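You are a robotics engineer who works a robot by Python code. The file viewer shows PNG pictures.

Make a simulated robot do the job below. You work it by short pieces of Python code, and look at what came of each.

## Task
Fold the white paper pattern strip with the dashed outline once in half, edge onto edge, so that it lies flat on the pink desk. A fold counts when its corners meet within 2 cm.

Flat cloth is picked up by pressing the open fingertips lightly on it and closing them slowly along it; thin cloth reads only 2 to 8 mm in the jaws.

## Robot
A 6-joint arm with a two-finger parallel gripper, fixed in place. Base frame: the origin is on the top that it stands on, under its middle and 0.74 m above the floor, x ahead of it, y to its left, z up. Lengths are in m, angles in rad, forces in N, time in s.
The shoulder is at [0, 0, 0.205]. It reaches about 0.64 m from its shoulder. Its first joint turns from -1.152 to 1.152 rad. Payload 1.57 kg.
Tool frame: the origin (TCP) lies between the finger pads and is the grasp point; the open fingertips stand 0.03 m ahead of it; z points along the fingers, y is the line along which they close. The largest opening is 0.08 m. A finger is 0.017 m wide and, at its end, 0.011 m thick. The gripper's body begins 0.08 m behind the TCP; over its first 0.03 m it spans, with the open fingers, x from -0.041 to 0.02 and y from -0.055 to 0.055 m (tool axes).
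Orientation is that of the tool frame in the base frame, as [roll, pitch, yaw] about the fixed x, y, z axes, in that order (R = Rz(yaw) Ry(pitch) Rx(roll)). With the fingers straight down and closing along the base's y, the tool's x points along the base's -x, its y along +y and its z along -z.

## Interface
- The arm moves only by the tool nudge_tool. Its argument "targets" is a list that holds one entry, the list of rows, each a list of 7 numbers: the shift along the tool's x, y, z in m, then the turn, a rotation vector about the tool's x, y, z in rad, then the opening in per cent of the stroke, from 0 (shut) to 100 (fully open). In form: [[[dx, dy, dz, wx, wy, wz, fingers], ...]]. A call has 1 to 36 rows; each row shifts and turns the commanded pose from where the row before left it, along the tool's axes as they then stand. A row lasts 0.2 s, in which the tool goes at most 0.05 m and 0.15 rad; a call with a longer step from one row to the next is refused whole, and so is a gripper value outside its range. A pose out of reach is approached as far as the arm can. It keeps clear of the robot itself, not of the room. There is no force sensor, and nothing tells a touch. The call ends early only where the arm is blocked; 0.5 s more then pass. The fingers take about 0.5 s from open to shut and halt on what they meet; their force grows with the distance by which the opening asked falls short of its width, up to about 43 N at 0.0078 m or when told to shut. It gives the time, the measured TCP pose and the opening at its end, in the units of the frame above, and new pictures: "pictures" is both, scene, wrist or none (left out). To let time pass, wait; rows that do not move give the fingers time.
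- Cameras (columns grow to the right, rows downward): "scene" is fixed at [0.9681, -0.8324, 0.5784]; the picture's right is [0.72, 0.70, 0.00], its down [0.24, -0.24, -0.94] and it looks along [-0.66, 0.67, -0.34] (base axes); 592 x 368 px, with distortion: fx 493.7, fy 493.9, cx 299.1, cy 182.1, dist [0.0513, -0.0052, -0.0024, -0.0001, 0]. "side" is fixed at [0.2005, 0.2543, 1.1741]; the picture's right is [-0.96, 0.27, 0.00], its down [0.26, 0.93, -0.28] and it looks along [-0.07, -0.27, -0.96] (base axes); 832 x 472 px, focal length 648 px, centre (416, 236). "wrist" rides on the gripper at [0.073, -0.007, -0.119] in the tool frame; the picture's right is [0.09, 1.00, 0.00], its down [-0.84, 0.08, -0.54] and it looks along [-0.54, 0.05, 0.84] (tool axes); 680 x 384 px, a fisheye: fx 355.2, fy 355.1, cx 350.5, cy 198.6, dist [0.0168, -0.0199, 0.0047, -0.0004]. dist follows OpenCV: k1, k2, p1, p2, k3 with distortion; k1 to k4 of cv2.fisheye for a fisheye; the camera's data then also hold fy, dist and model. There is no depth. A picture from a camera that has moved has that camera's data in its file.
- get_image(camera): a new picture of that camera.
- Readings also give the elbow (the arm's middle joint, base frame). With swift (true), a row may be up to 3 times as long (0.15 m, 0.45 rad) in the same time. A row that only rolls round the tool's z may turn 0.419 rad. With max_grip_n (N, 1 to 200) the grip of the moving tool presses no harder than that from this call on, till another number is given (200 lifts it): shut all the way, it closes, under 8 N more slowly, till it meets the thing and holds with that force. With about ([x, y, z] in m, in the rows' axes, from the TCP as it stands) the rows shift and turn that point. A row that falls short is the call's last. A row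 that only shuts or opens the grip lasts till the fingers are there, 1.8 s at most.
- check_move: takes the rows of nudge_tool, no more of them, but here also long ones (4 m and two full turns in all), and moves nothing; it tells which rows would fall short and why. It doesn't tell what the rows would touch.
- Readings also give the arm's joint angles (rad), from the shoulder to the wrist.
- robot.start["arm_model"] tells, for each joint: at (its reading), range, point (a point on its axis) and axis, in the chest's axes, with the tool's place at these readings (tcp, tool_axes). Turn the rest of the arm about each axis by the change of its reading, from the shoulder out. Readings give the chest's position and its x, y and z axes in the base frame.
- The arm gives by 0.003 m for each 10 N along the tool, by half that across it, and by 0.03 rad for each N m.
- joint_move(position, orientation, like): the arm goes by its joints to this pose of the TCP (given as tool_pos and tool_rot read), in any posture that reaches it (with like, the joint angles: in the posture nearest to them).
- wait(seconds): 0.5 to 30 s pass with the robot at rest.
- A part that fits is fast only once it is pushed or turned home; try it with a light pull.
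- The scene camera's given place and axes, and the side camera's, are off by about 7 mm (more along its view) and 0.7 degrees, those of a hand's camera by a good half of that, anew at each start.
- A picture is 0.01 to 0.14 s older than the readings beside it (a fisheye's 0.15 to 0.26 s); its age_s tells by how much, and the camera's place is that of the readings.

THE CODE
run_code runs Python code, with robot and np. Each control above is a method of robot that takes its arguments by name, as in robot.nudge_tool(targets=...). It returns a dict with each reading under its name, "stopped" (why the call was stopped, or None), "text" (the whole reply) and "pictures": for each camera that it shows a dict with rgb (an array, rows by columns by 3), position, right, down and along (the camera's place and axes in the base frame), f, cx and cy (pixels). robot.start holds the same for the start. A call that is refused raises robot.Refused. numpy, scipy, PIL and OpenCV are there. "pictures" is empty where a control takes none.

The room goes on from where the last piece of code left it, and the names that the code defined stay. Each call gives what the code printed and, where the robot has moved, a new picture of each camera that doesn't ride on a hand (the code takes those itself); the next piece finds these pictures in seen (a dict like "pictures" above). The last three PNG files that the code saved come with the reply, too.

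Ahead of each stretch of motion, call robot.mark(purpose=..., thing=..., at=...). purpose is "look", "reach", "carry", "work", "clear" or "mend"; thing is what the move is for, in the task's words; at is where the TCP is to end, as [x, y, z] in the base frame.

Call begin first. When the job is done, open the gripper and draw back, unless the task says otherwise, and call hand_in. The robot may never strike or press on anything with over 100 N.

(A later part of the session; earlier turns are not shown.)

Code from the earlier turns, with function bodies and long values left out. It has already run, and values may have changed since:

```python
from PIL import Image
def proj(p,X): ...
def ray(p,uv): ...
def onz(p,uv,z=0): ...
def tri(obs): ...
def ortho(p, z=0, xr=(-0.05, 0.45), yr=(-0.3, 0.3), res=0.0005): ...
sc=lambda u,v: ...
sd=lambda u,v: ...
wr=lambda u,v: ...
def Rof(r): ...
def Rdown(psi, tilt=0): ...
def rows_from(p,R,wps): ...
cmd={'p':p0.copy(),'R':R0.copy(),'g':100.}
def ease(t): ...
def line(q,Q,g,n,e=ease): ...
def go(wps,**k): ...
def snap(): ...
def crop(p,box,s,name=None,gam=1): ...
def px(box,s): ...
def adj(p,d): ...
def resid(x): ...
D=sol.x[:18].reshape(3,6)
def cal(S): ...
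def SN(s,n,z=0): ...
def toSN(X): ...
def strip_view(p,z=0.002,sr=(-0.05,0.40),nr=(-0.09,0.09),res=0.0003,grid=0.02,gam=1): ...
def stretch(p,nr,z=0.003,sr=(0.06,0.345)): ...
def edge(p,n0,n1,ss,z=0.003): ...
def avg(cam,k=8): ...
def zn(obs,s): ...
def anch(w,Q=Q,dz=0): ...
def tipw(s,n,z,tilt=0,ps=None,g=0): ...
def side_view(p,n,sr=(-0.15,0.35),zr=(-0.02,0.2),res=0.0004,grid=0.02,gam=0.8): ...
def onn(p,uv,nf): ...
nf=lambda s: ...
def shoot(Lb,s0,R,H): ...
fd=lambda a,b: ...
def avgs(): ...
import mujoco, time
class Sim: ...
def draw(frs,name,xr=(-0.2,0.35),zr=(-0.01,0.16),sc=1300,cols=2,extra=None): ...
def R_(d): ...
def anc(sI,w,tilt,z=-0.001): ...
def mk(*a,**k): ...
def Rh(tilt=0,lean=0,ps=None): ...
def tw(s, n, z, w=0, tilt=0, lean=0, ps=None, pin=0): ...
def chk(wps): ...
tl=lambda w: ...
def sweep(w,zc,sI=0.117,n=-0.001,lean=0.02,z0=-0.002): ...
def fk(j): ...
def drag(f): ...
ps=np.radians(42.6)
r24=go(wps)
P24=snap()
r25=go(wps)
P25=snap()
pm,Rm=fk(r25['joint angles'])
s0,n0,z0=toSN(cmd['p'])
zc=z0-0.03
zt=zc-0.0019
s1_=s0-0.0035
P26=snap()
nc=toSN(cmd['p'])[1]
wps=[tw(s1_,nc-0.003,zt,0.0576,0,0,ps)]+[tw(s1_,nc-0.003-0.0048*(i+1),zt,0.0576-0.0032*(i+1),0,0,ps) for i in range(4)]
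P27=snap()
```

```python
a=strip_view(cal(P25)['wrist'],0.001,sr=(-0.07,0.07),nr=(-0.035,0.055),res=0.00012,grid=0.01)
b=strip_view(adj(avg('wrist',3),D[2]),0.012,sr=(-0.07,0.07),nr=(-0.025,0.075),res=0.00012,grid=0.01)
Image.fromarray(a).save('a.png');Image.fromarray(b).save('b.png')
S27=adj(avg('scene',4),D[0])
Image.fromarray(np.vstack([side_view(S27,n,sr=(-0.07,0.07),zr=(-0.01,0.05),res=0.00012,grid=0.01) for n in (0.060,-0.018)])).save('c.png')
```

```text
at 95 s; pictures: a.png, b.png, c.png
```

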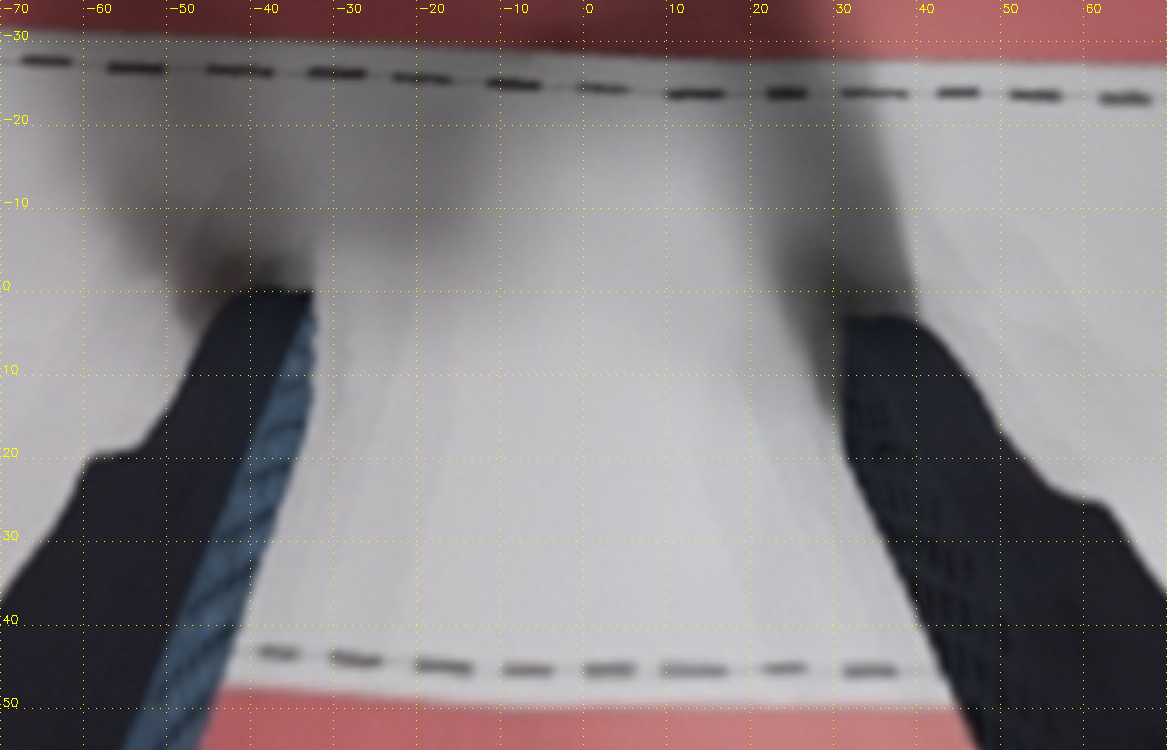

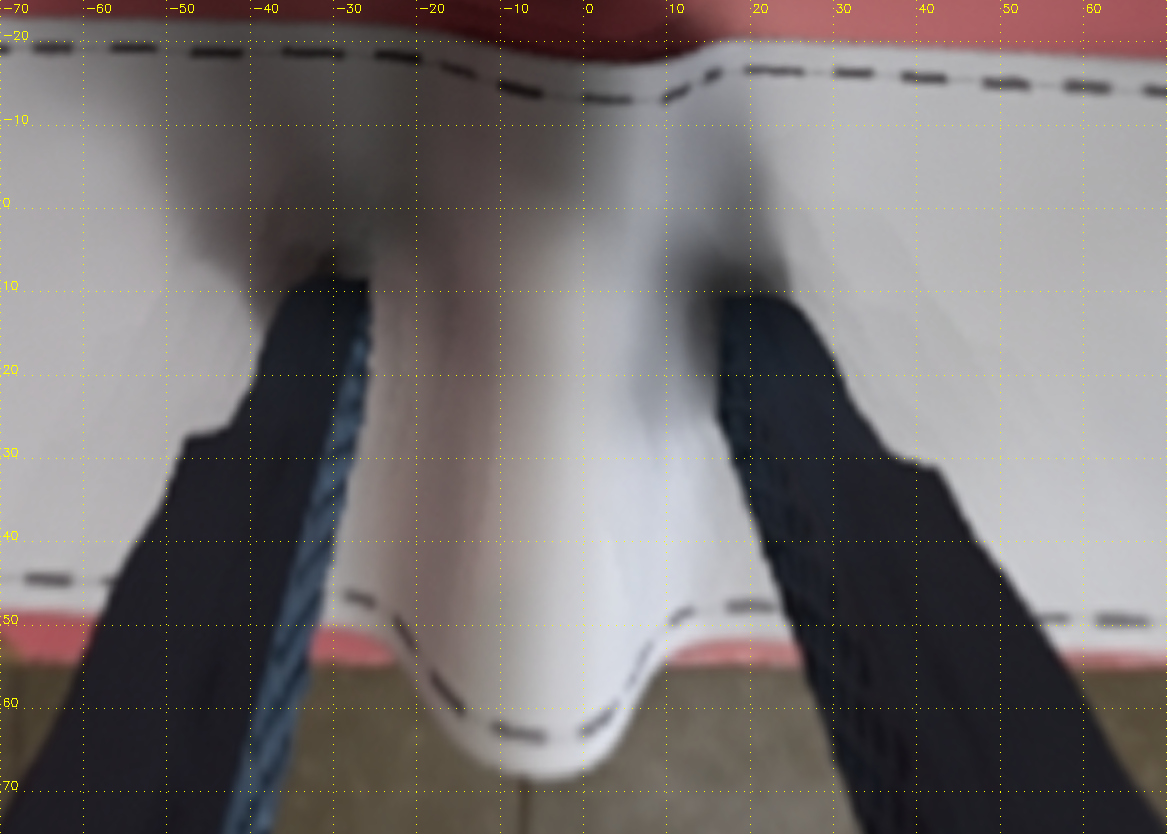

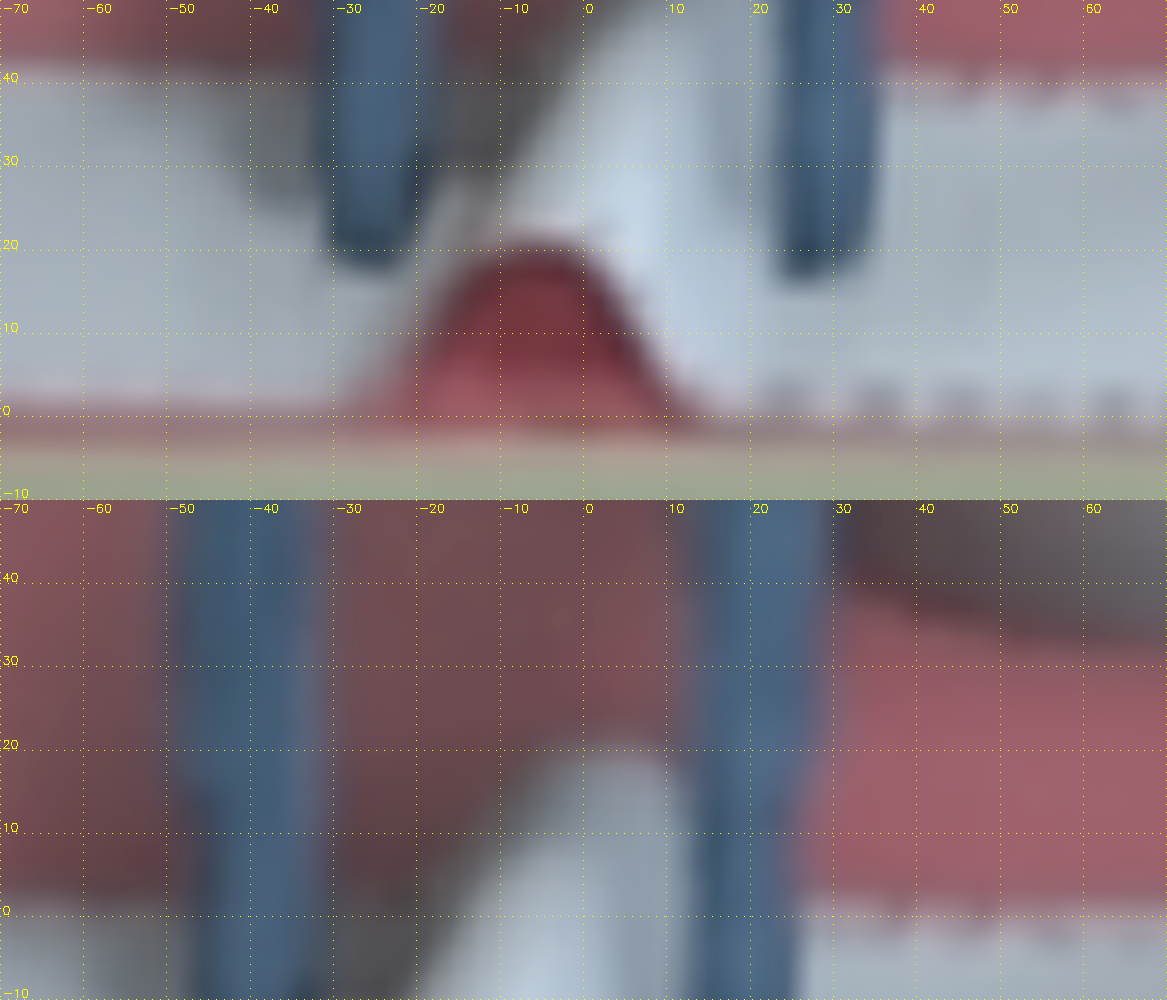

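```python
nc=toSN(cmd['p'])[1]
wps=[tw(s1_,nc-0.0026*(i+1),zt,0.0448-0.0033*(i+1),0,0,ps) for i in range(6)]
r28=go(wps)
P28=snap()
crop(P28['wrist'],(200,20,500,260),4,'a.png',0.7)
crop(P28['scene'],(140,195,340,270),7,'b.png',0.8)
S28=adj(avg('scene',4),D[0])
Image.fromarray(np.vstack([side_view(S28,n,sr=(-0.07,0.07),zr=(-0.01,0.05),res=0.00012,grid=0.01) for n in (0.045,-0.033)])).save('c.png')
```

```text
stopped None t 96.9 pos [0.0652, -0.1647, 0.0313] cmd [ 0.0643 -0.1645  0.0291] rot [-3.141, 0.003, 2.317] err [ 0.001 -0.003 -0.003] w 0.0249 j [0.965, 0.267, 0.0, 2.515, 0.0, 0.358, -0.141]
at 102 s; pictures: scene, side, a.png, b.png, c.png
```

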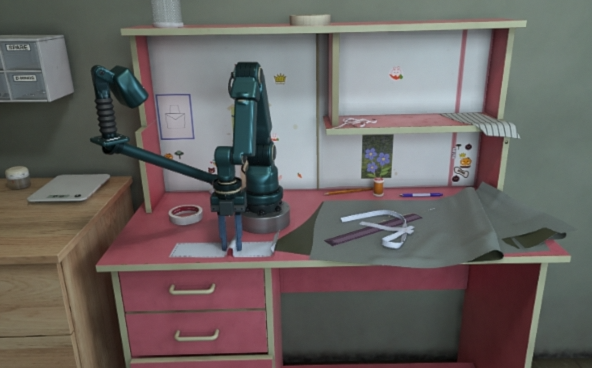

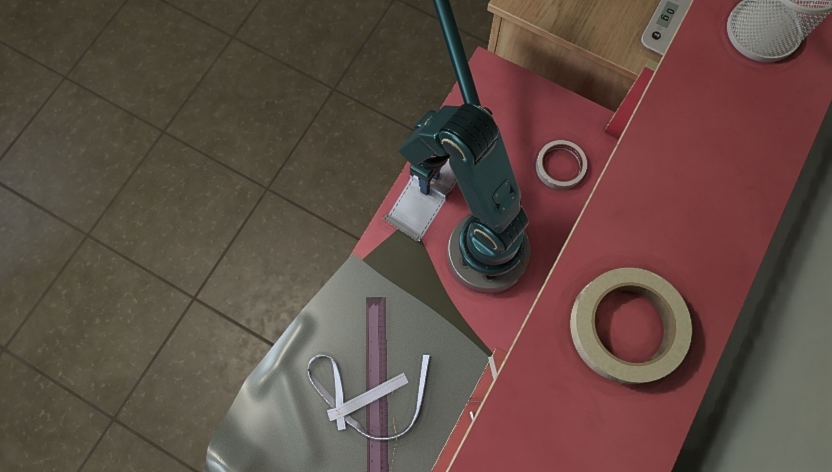

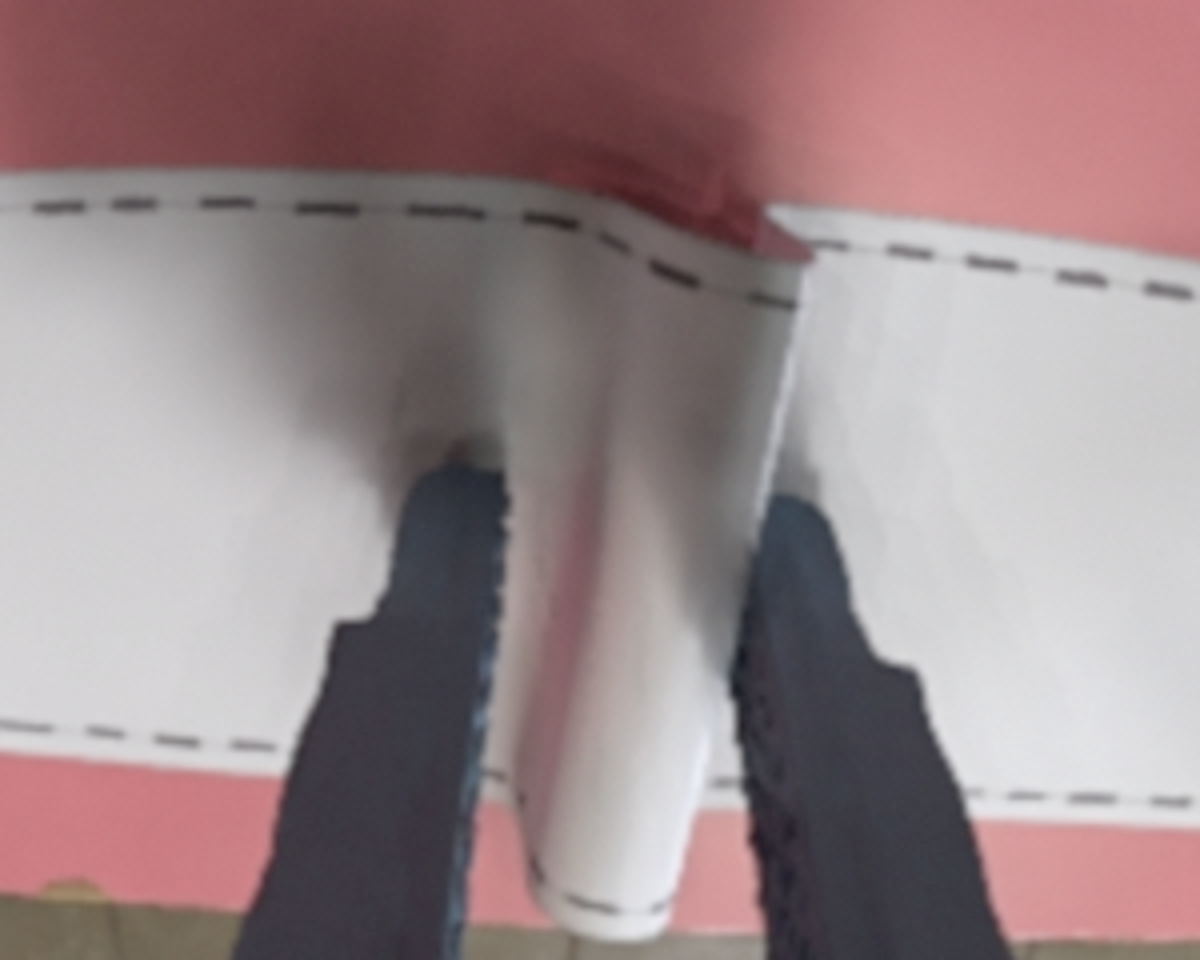

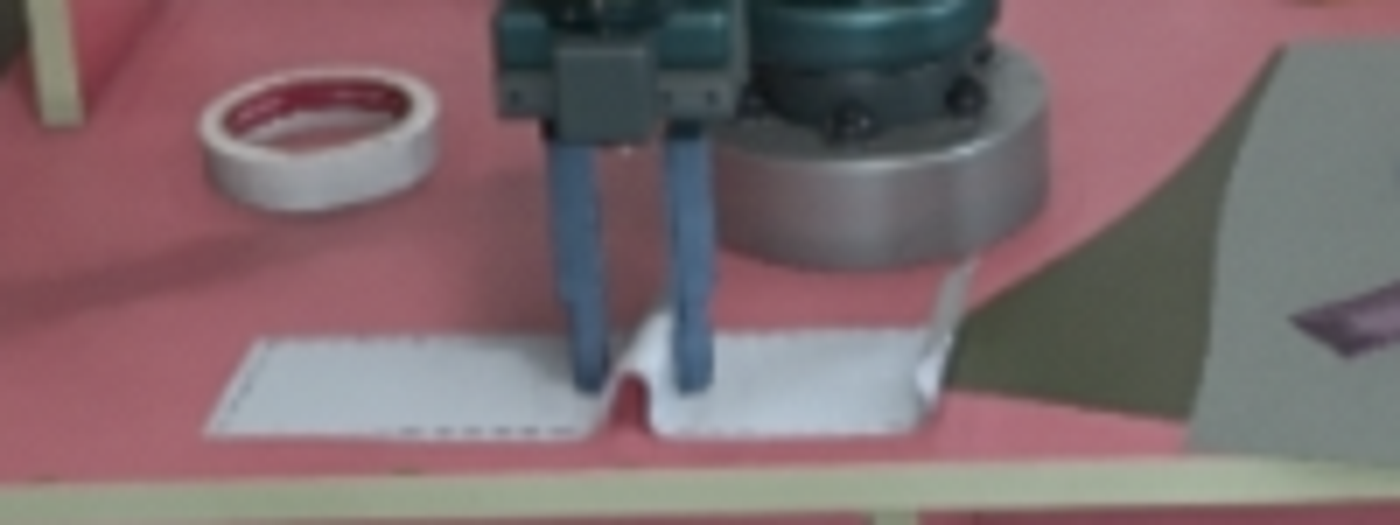

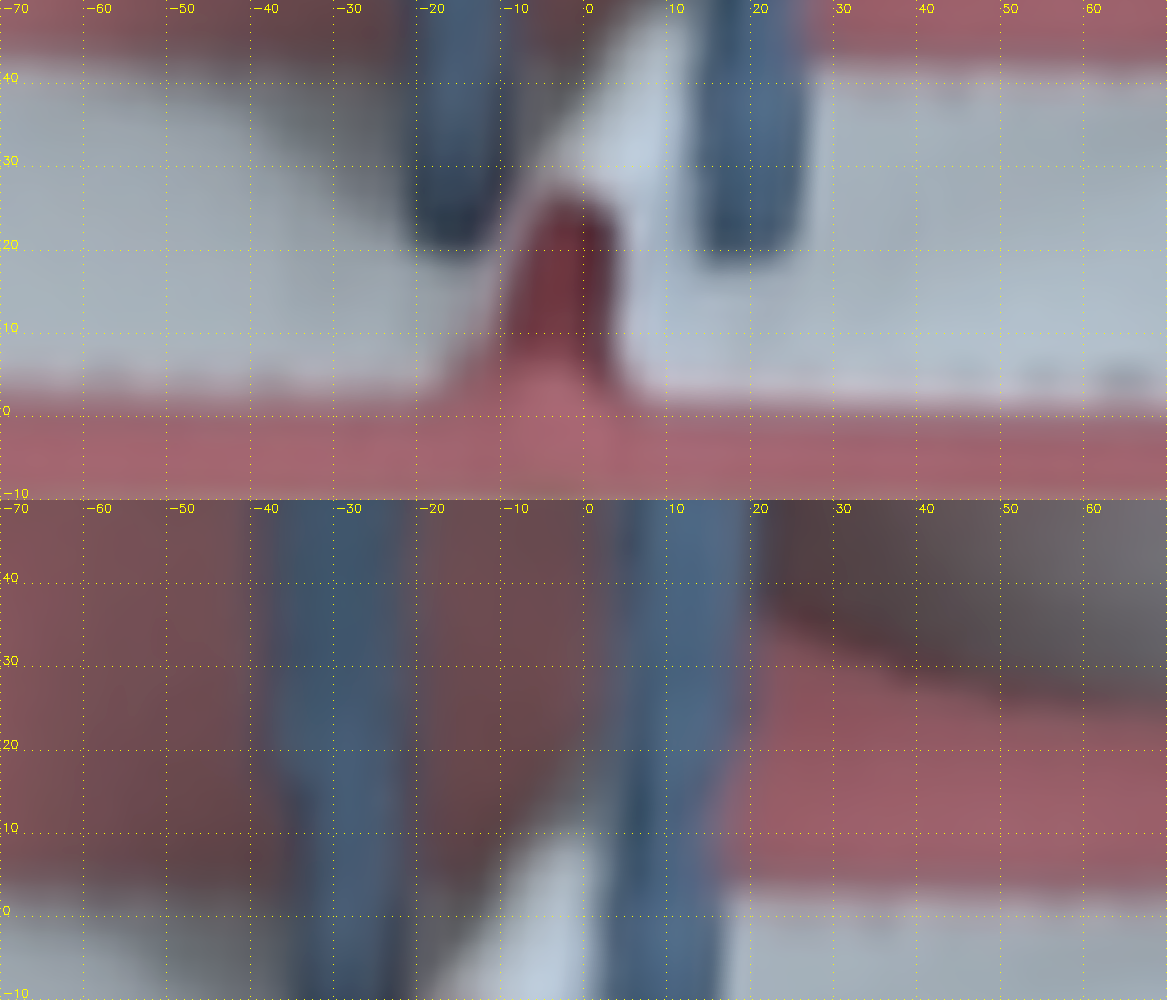

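```python
robot.mark(purpose='work',thing='fold the white paper pattern strip at its middle',at=SN(-0.004,0.005,0.09).round(4).tolist())
nc=toSN(cmd['p'])[1]
wps=[tw(s1_+0.0004*i,nc,z/1000,w/1000,0,0,ps) for i,(z,w) in enumerate([(0,21.5),(2,18),(4,14.5),(6.5,11),(9.5,7.5),(14,4),(20,0),(29,0),(40,0),(51,0),(58,0),(60,0)])]
r29=go(wps)
P29=snap()
crop(P29['wrist'],(0,0,680,384),2,'a.png',0.7)
crop(P29['scene'],(140,180,340,270),7,'b.png',0.8)
```

```text
stopped None t 105.3 pos [0.0681, -0.1618, 0.0884] cmd [ 0.0674 -0.1614  0.09  ] rot [3.141, -0.004, 2.315] err [-0.001  0.004 -0.001] w 0.0018 j [0.939, 0.005, 0.0, 2.407, 0.0, 0.733, -0.112]
at 105 s; pictures: scene, side, a.png, b.png
```

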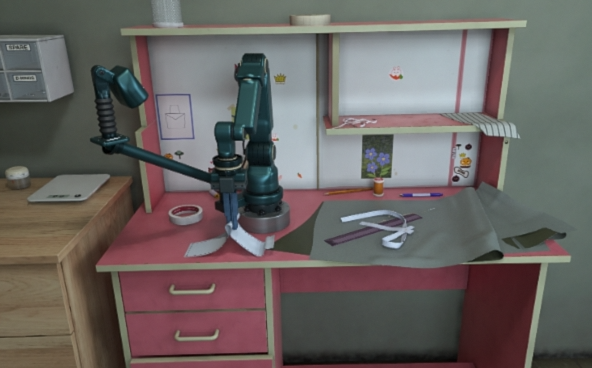

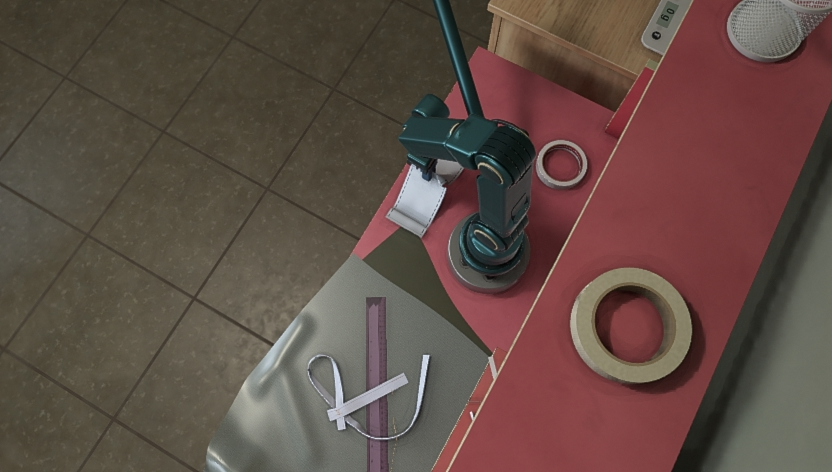

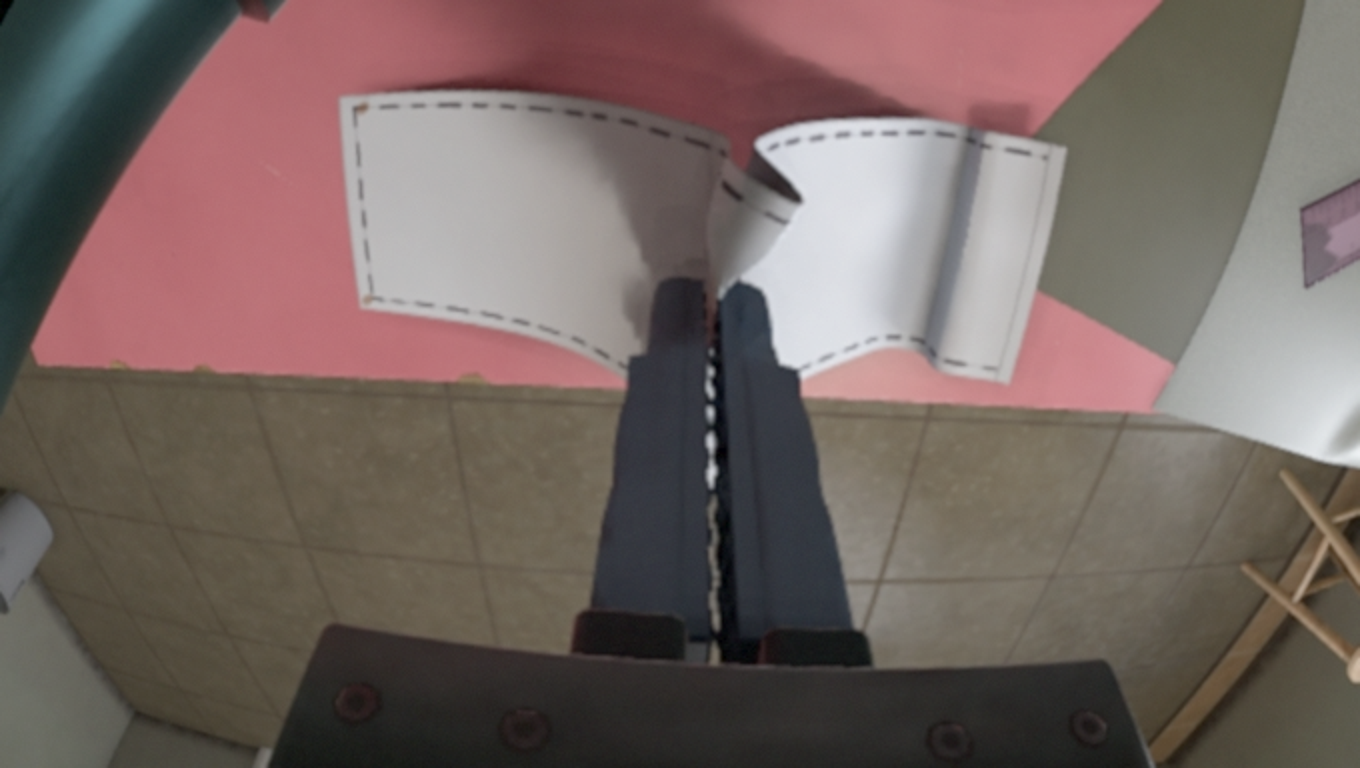

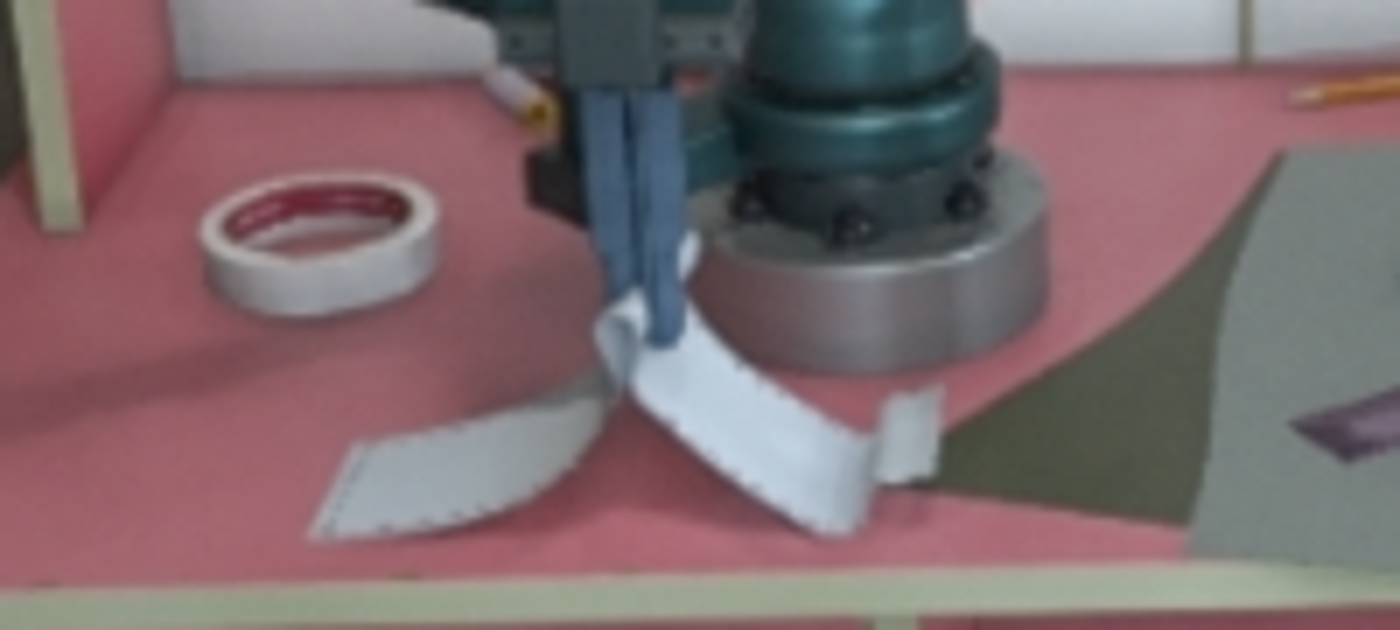

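```python
crop(P29['wrist'],(310,50,430,170),8,'c.png',0.7)
frs=[]
for Lb_ in (0.07,0.085):
 for ap,bB,bA in [(116,35,20),(116,35,35),(100,35,20),(90,20,10),(80,0,0),(100,0,0)]:
    d={11:ap,9:-bB,13:-bA,3:-38,2:-75,1:70}
    S=Sim(-0.1,R_(d),Lb_,1.05,hand=(0.3,0.2,0,0.08),ang=R_({11:150}));S.move(S.h,2.5);frs+=S.fr
    p=S.pts();print(Lb_,ap,bB,bA,'H %.0f'%(p[:,1].max()*1000),'gap %.0f'%(np.linalg.norm(p[0]-p[-1])*1000))
draw(frs,'a.png',xr=(-0.15,0.15),zr=(-0.01,0.1),sc=1600,cols=3)
```

```text
0.07 116 35 20 H 23 gap 5
0.07 116 35 35 H 23 gap 5
0.07 100 35 20 H 28 gap 1
0.07 90 20 10 H 30 gap 1
0.07 80 0 0 H 30 gap 4
0.07 100 0 0 H 27 gap 5
0.085 116 35 20 H 68 gap 68
0.085 116 35 35 H 38 gap 287
0.085 100 35 20 H 38 gap 292
0.085 90 20 10 H 38 gap 297
0.085 80 0 0 H 34 gap 7
0.085 100 0 0 H 29 gap 5
at 105 s; pictures: c.png, a.png
```

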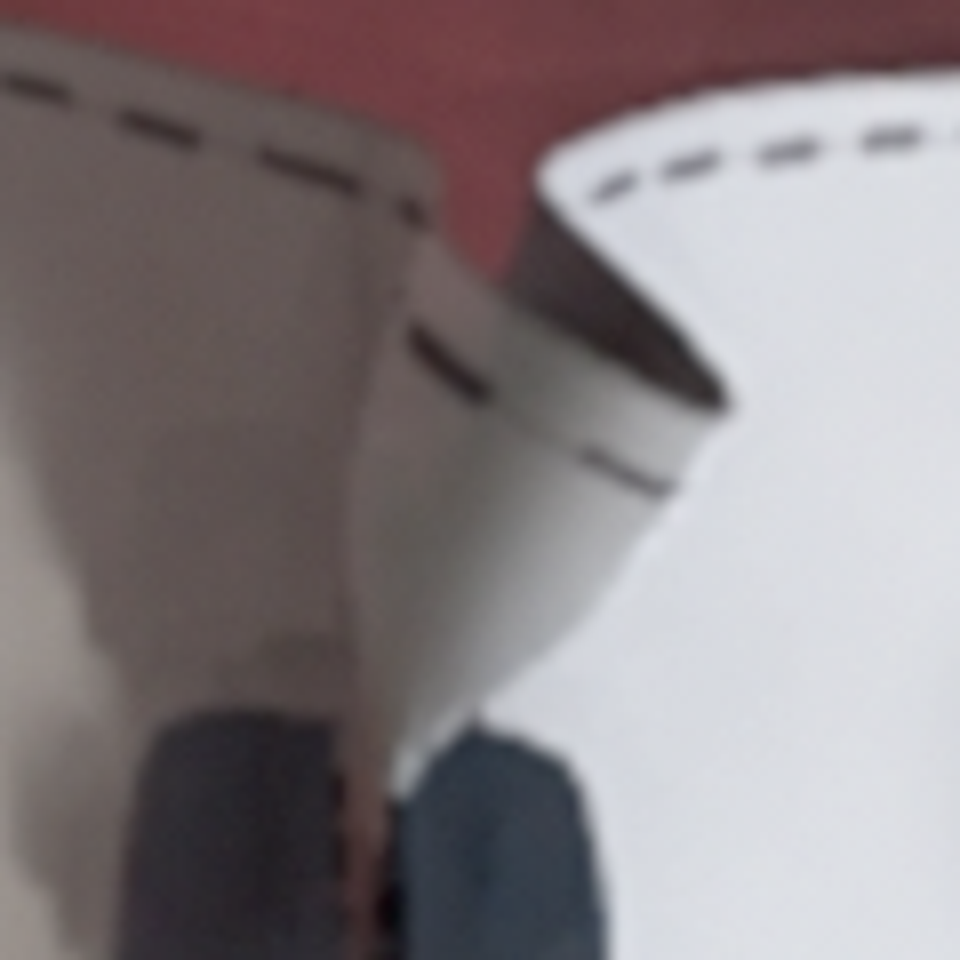

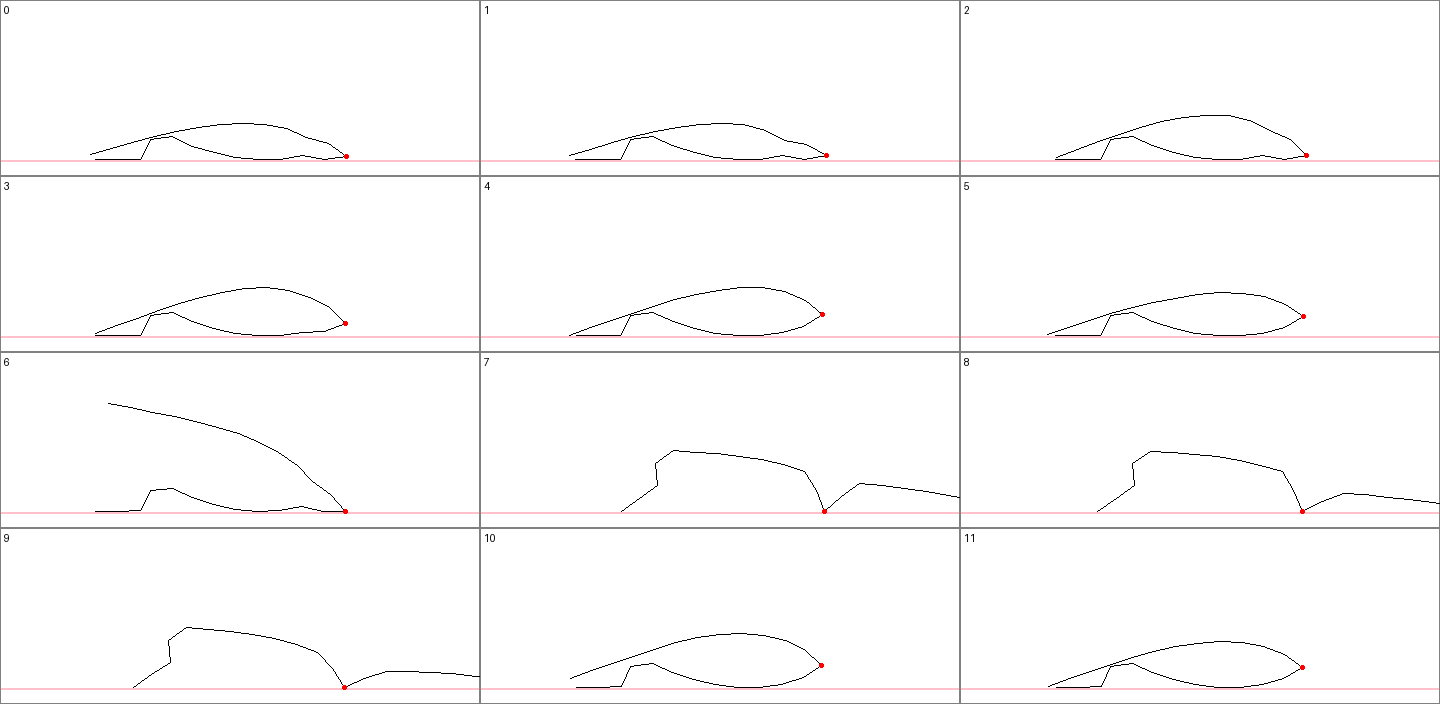

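```python
robot.mark(purpose='carry',thing='lay the folded white paper pattern strip on the pink desk',at=SN(0.01,0.012,0.04).round(4).tolist())
wps=line(*tw(-0.012,0.012,0.165,0,-0.30,0,ps),9)
t=chk(wps);print(t)
r30=go(wps)
robot.wait(seconds=0.5)
P30=snap()
crop(P30['wrist'],(0,0,680,384),2,'a.png',0.7)
S30=adj(avg('scene',4),D[0])
Image.fromarray(side_view(S30,0.05,sr=(-0.17,0.15),zr=(-0.01,0.24),res=0.00025,grid=0.02)).save('b.png')
```

```text
every row is in reach
stopped None t 107.4 pos [0.0729, -0.1687, 0.1936] cmd [ 0.0706 -0.1689  0.1937] rot [-2.84, -0.001, 2.315] err [ 0.002  0.001 -0.001] w 0.0018 j [0.59, -0.208, 0.0, 2.133, -0.302, 1.304, 0.33]
at 108 s; pictures: scene, side, a.png, b.png
```

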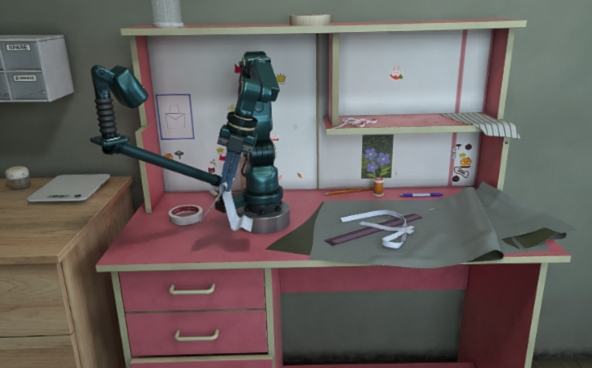

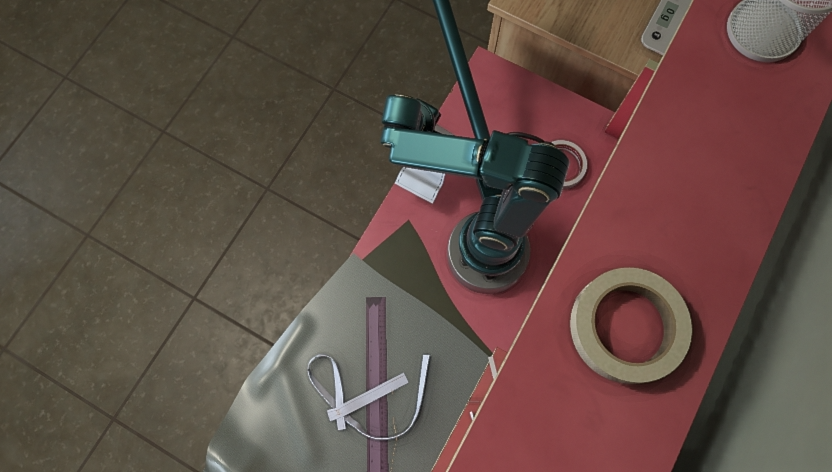

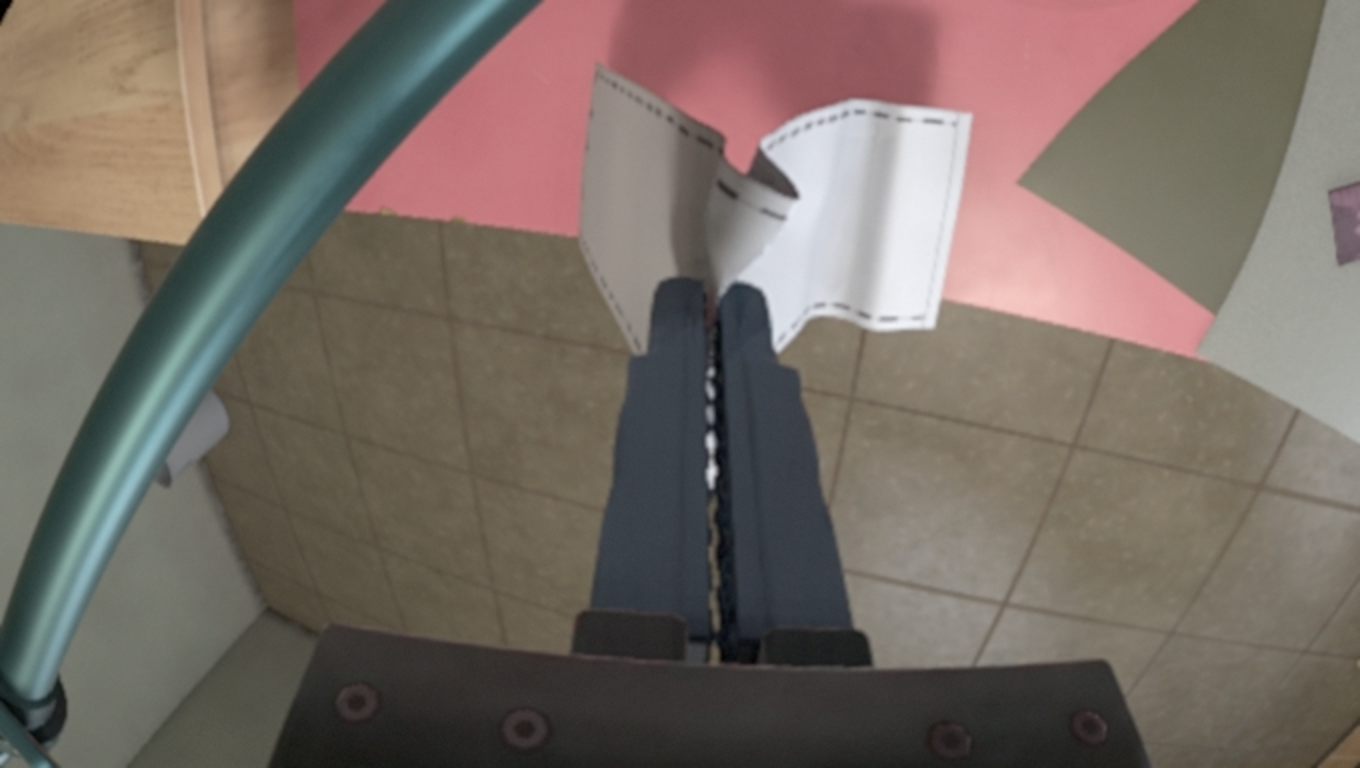

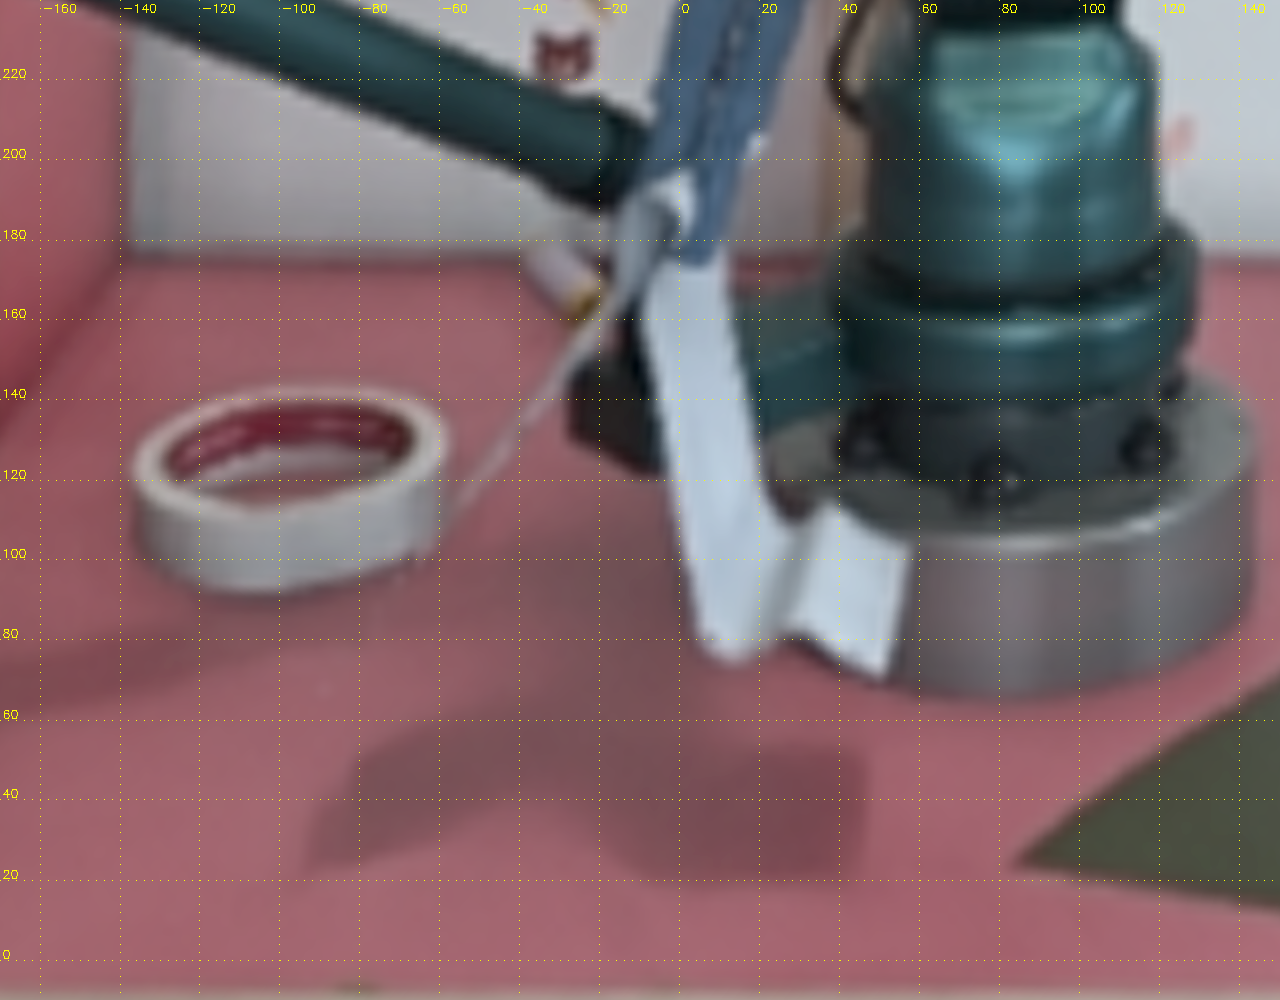

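```python
import inspect
S=avgs()
Image.fromarray(side_view(S['scene'],0.012,sr=(-0.22,0.2),zr=(-0.02,0.26))).save('a.png')
crop(S['side'],(0,0,832,472),2,'b.png')
crop(S['wrist'],(0,0,680,384),2,'c.png')
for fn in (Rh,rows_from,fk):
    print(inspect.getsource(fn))
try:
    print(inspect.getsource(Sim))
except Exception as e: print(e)
```

```text
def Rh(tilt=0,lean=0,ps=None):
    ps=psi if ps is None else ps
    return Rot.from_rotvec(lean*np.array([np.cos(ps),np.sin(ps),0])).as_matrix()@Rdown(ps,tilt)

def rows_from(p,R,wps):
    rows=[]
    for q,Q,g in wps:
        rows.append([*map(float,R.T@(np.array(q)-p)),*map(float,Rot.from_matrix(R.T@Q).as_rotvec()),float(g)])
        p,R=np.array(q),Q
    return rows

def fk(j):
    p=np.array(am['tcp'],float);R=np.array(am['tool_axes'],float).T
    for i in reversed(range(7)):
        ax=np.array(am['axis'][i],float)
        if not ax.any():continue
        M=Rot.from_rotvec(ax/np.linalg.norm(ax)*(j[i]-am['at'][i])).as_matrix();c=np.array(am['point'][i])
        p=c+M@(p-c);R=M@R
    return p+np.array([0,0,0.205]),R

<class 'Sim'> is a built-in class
at 108 s; pictures: a.png, b.png, c.png
```

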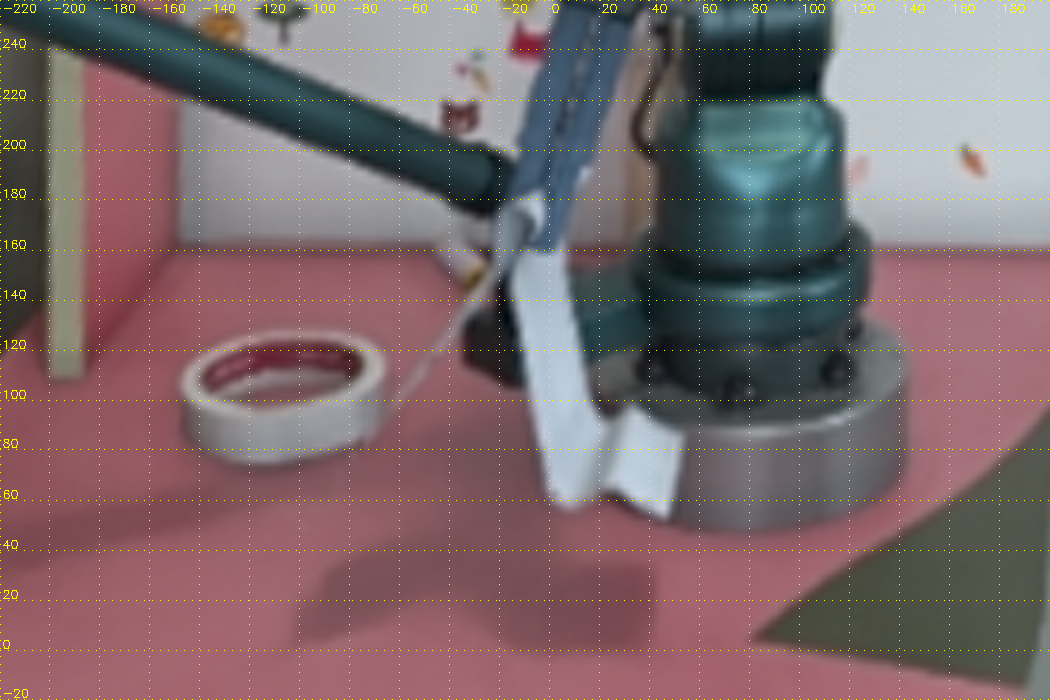

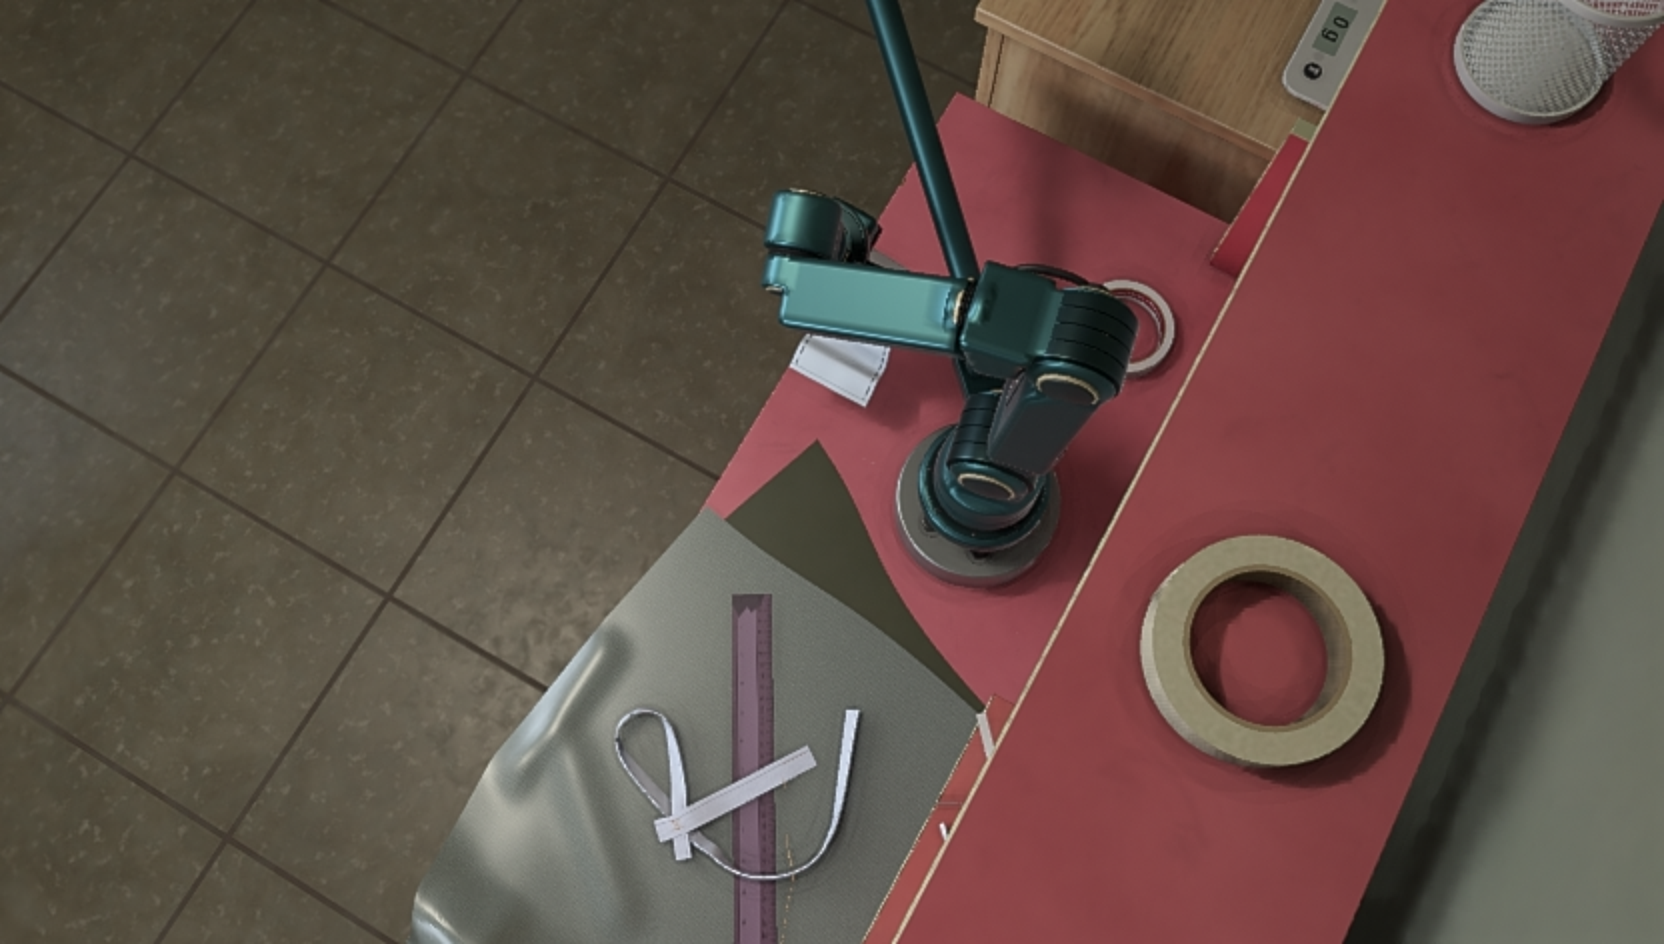

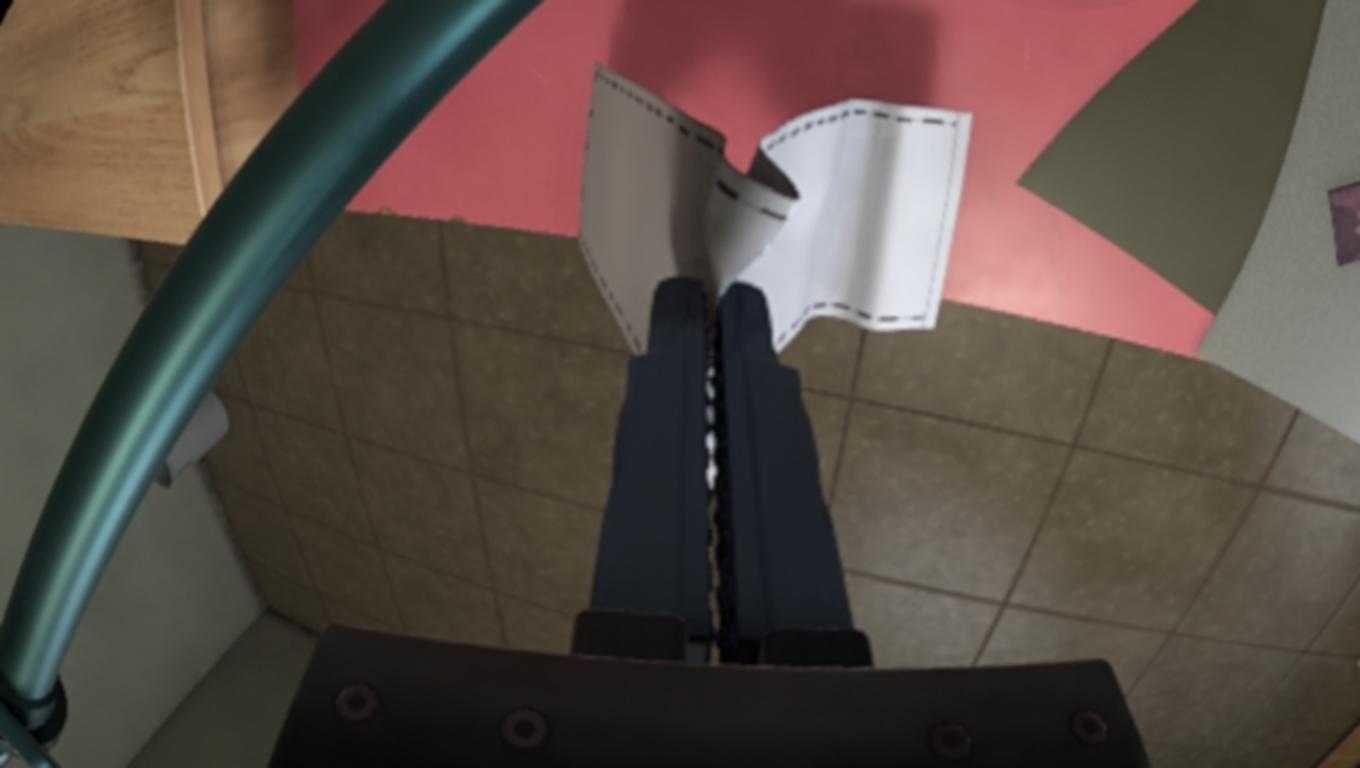

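```python
crop(S['wrist'],(270,10,510,200),6,'a.png')
crop(S['side'],(375,145,465,215),14,'b.png')
c=proj(S['scene'],np.array([SN(0.0,0.012,0.1)]))[0];print(c)
crop(S['scene'],(int(c[0])-50,int(c[1])-50,int(c[0])+50,int(c[1])+35),13,'c.png')
```

```text
[229.98068773 214.04519495]
at 108 s; pictures: a.png, b.png, c.png
```

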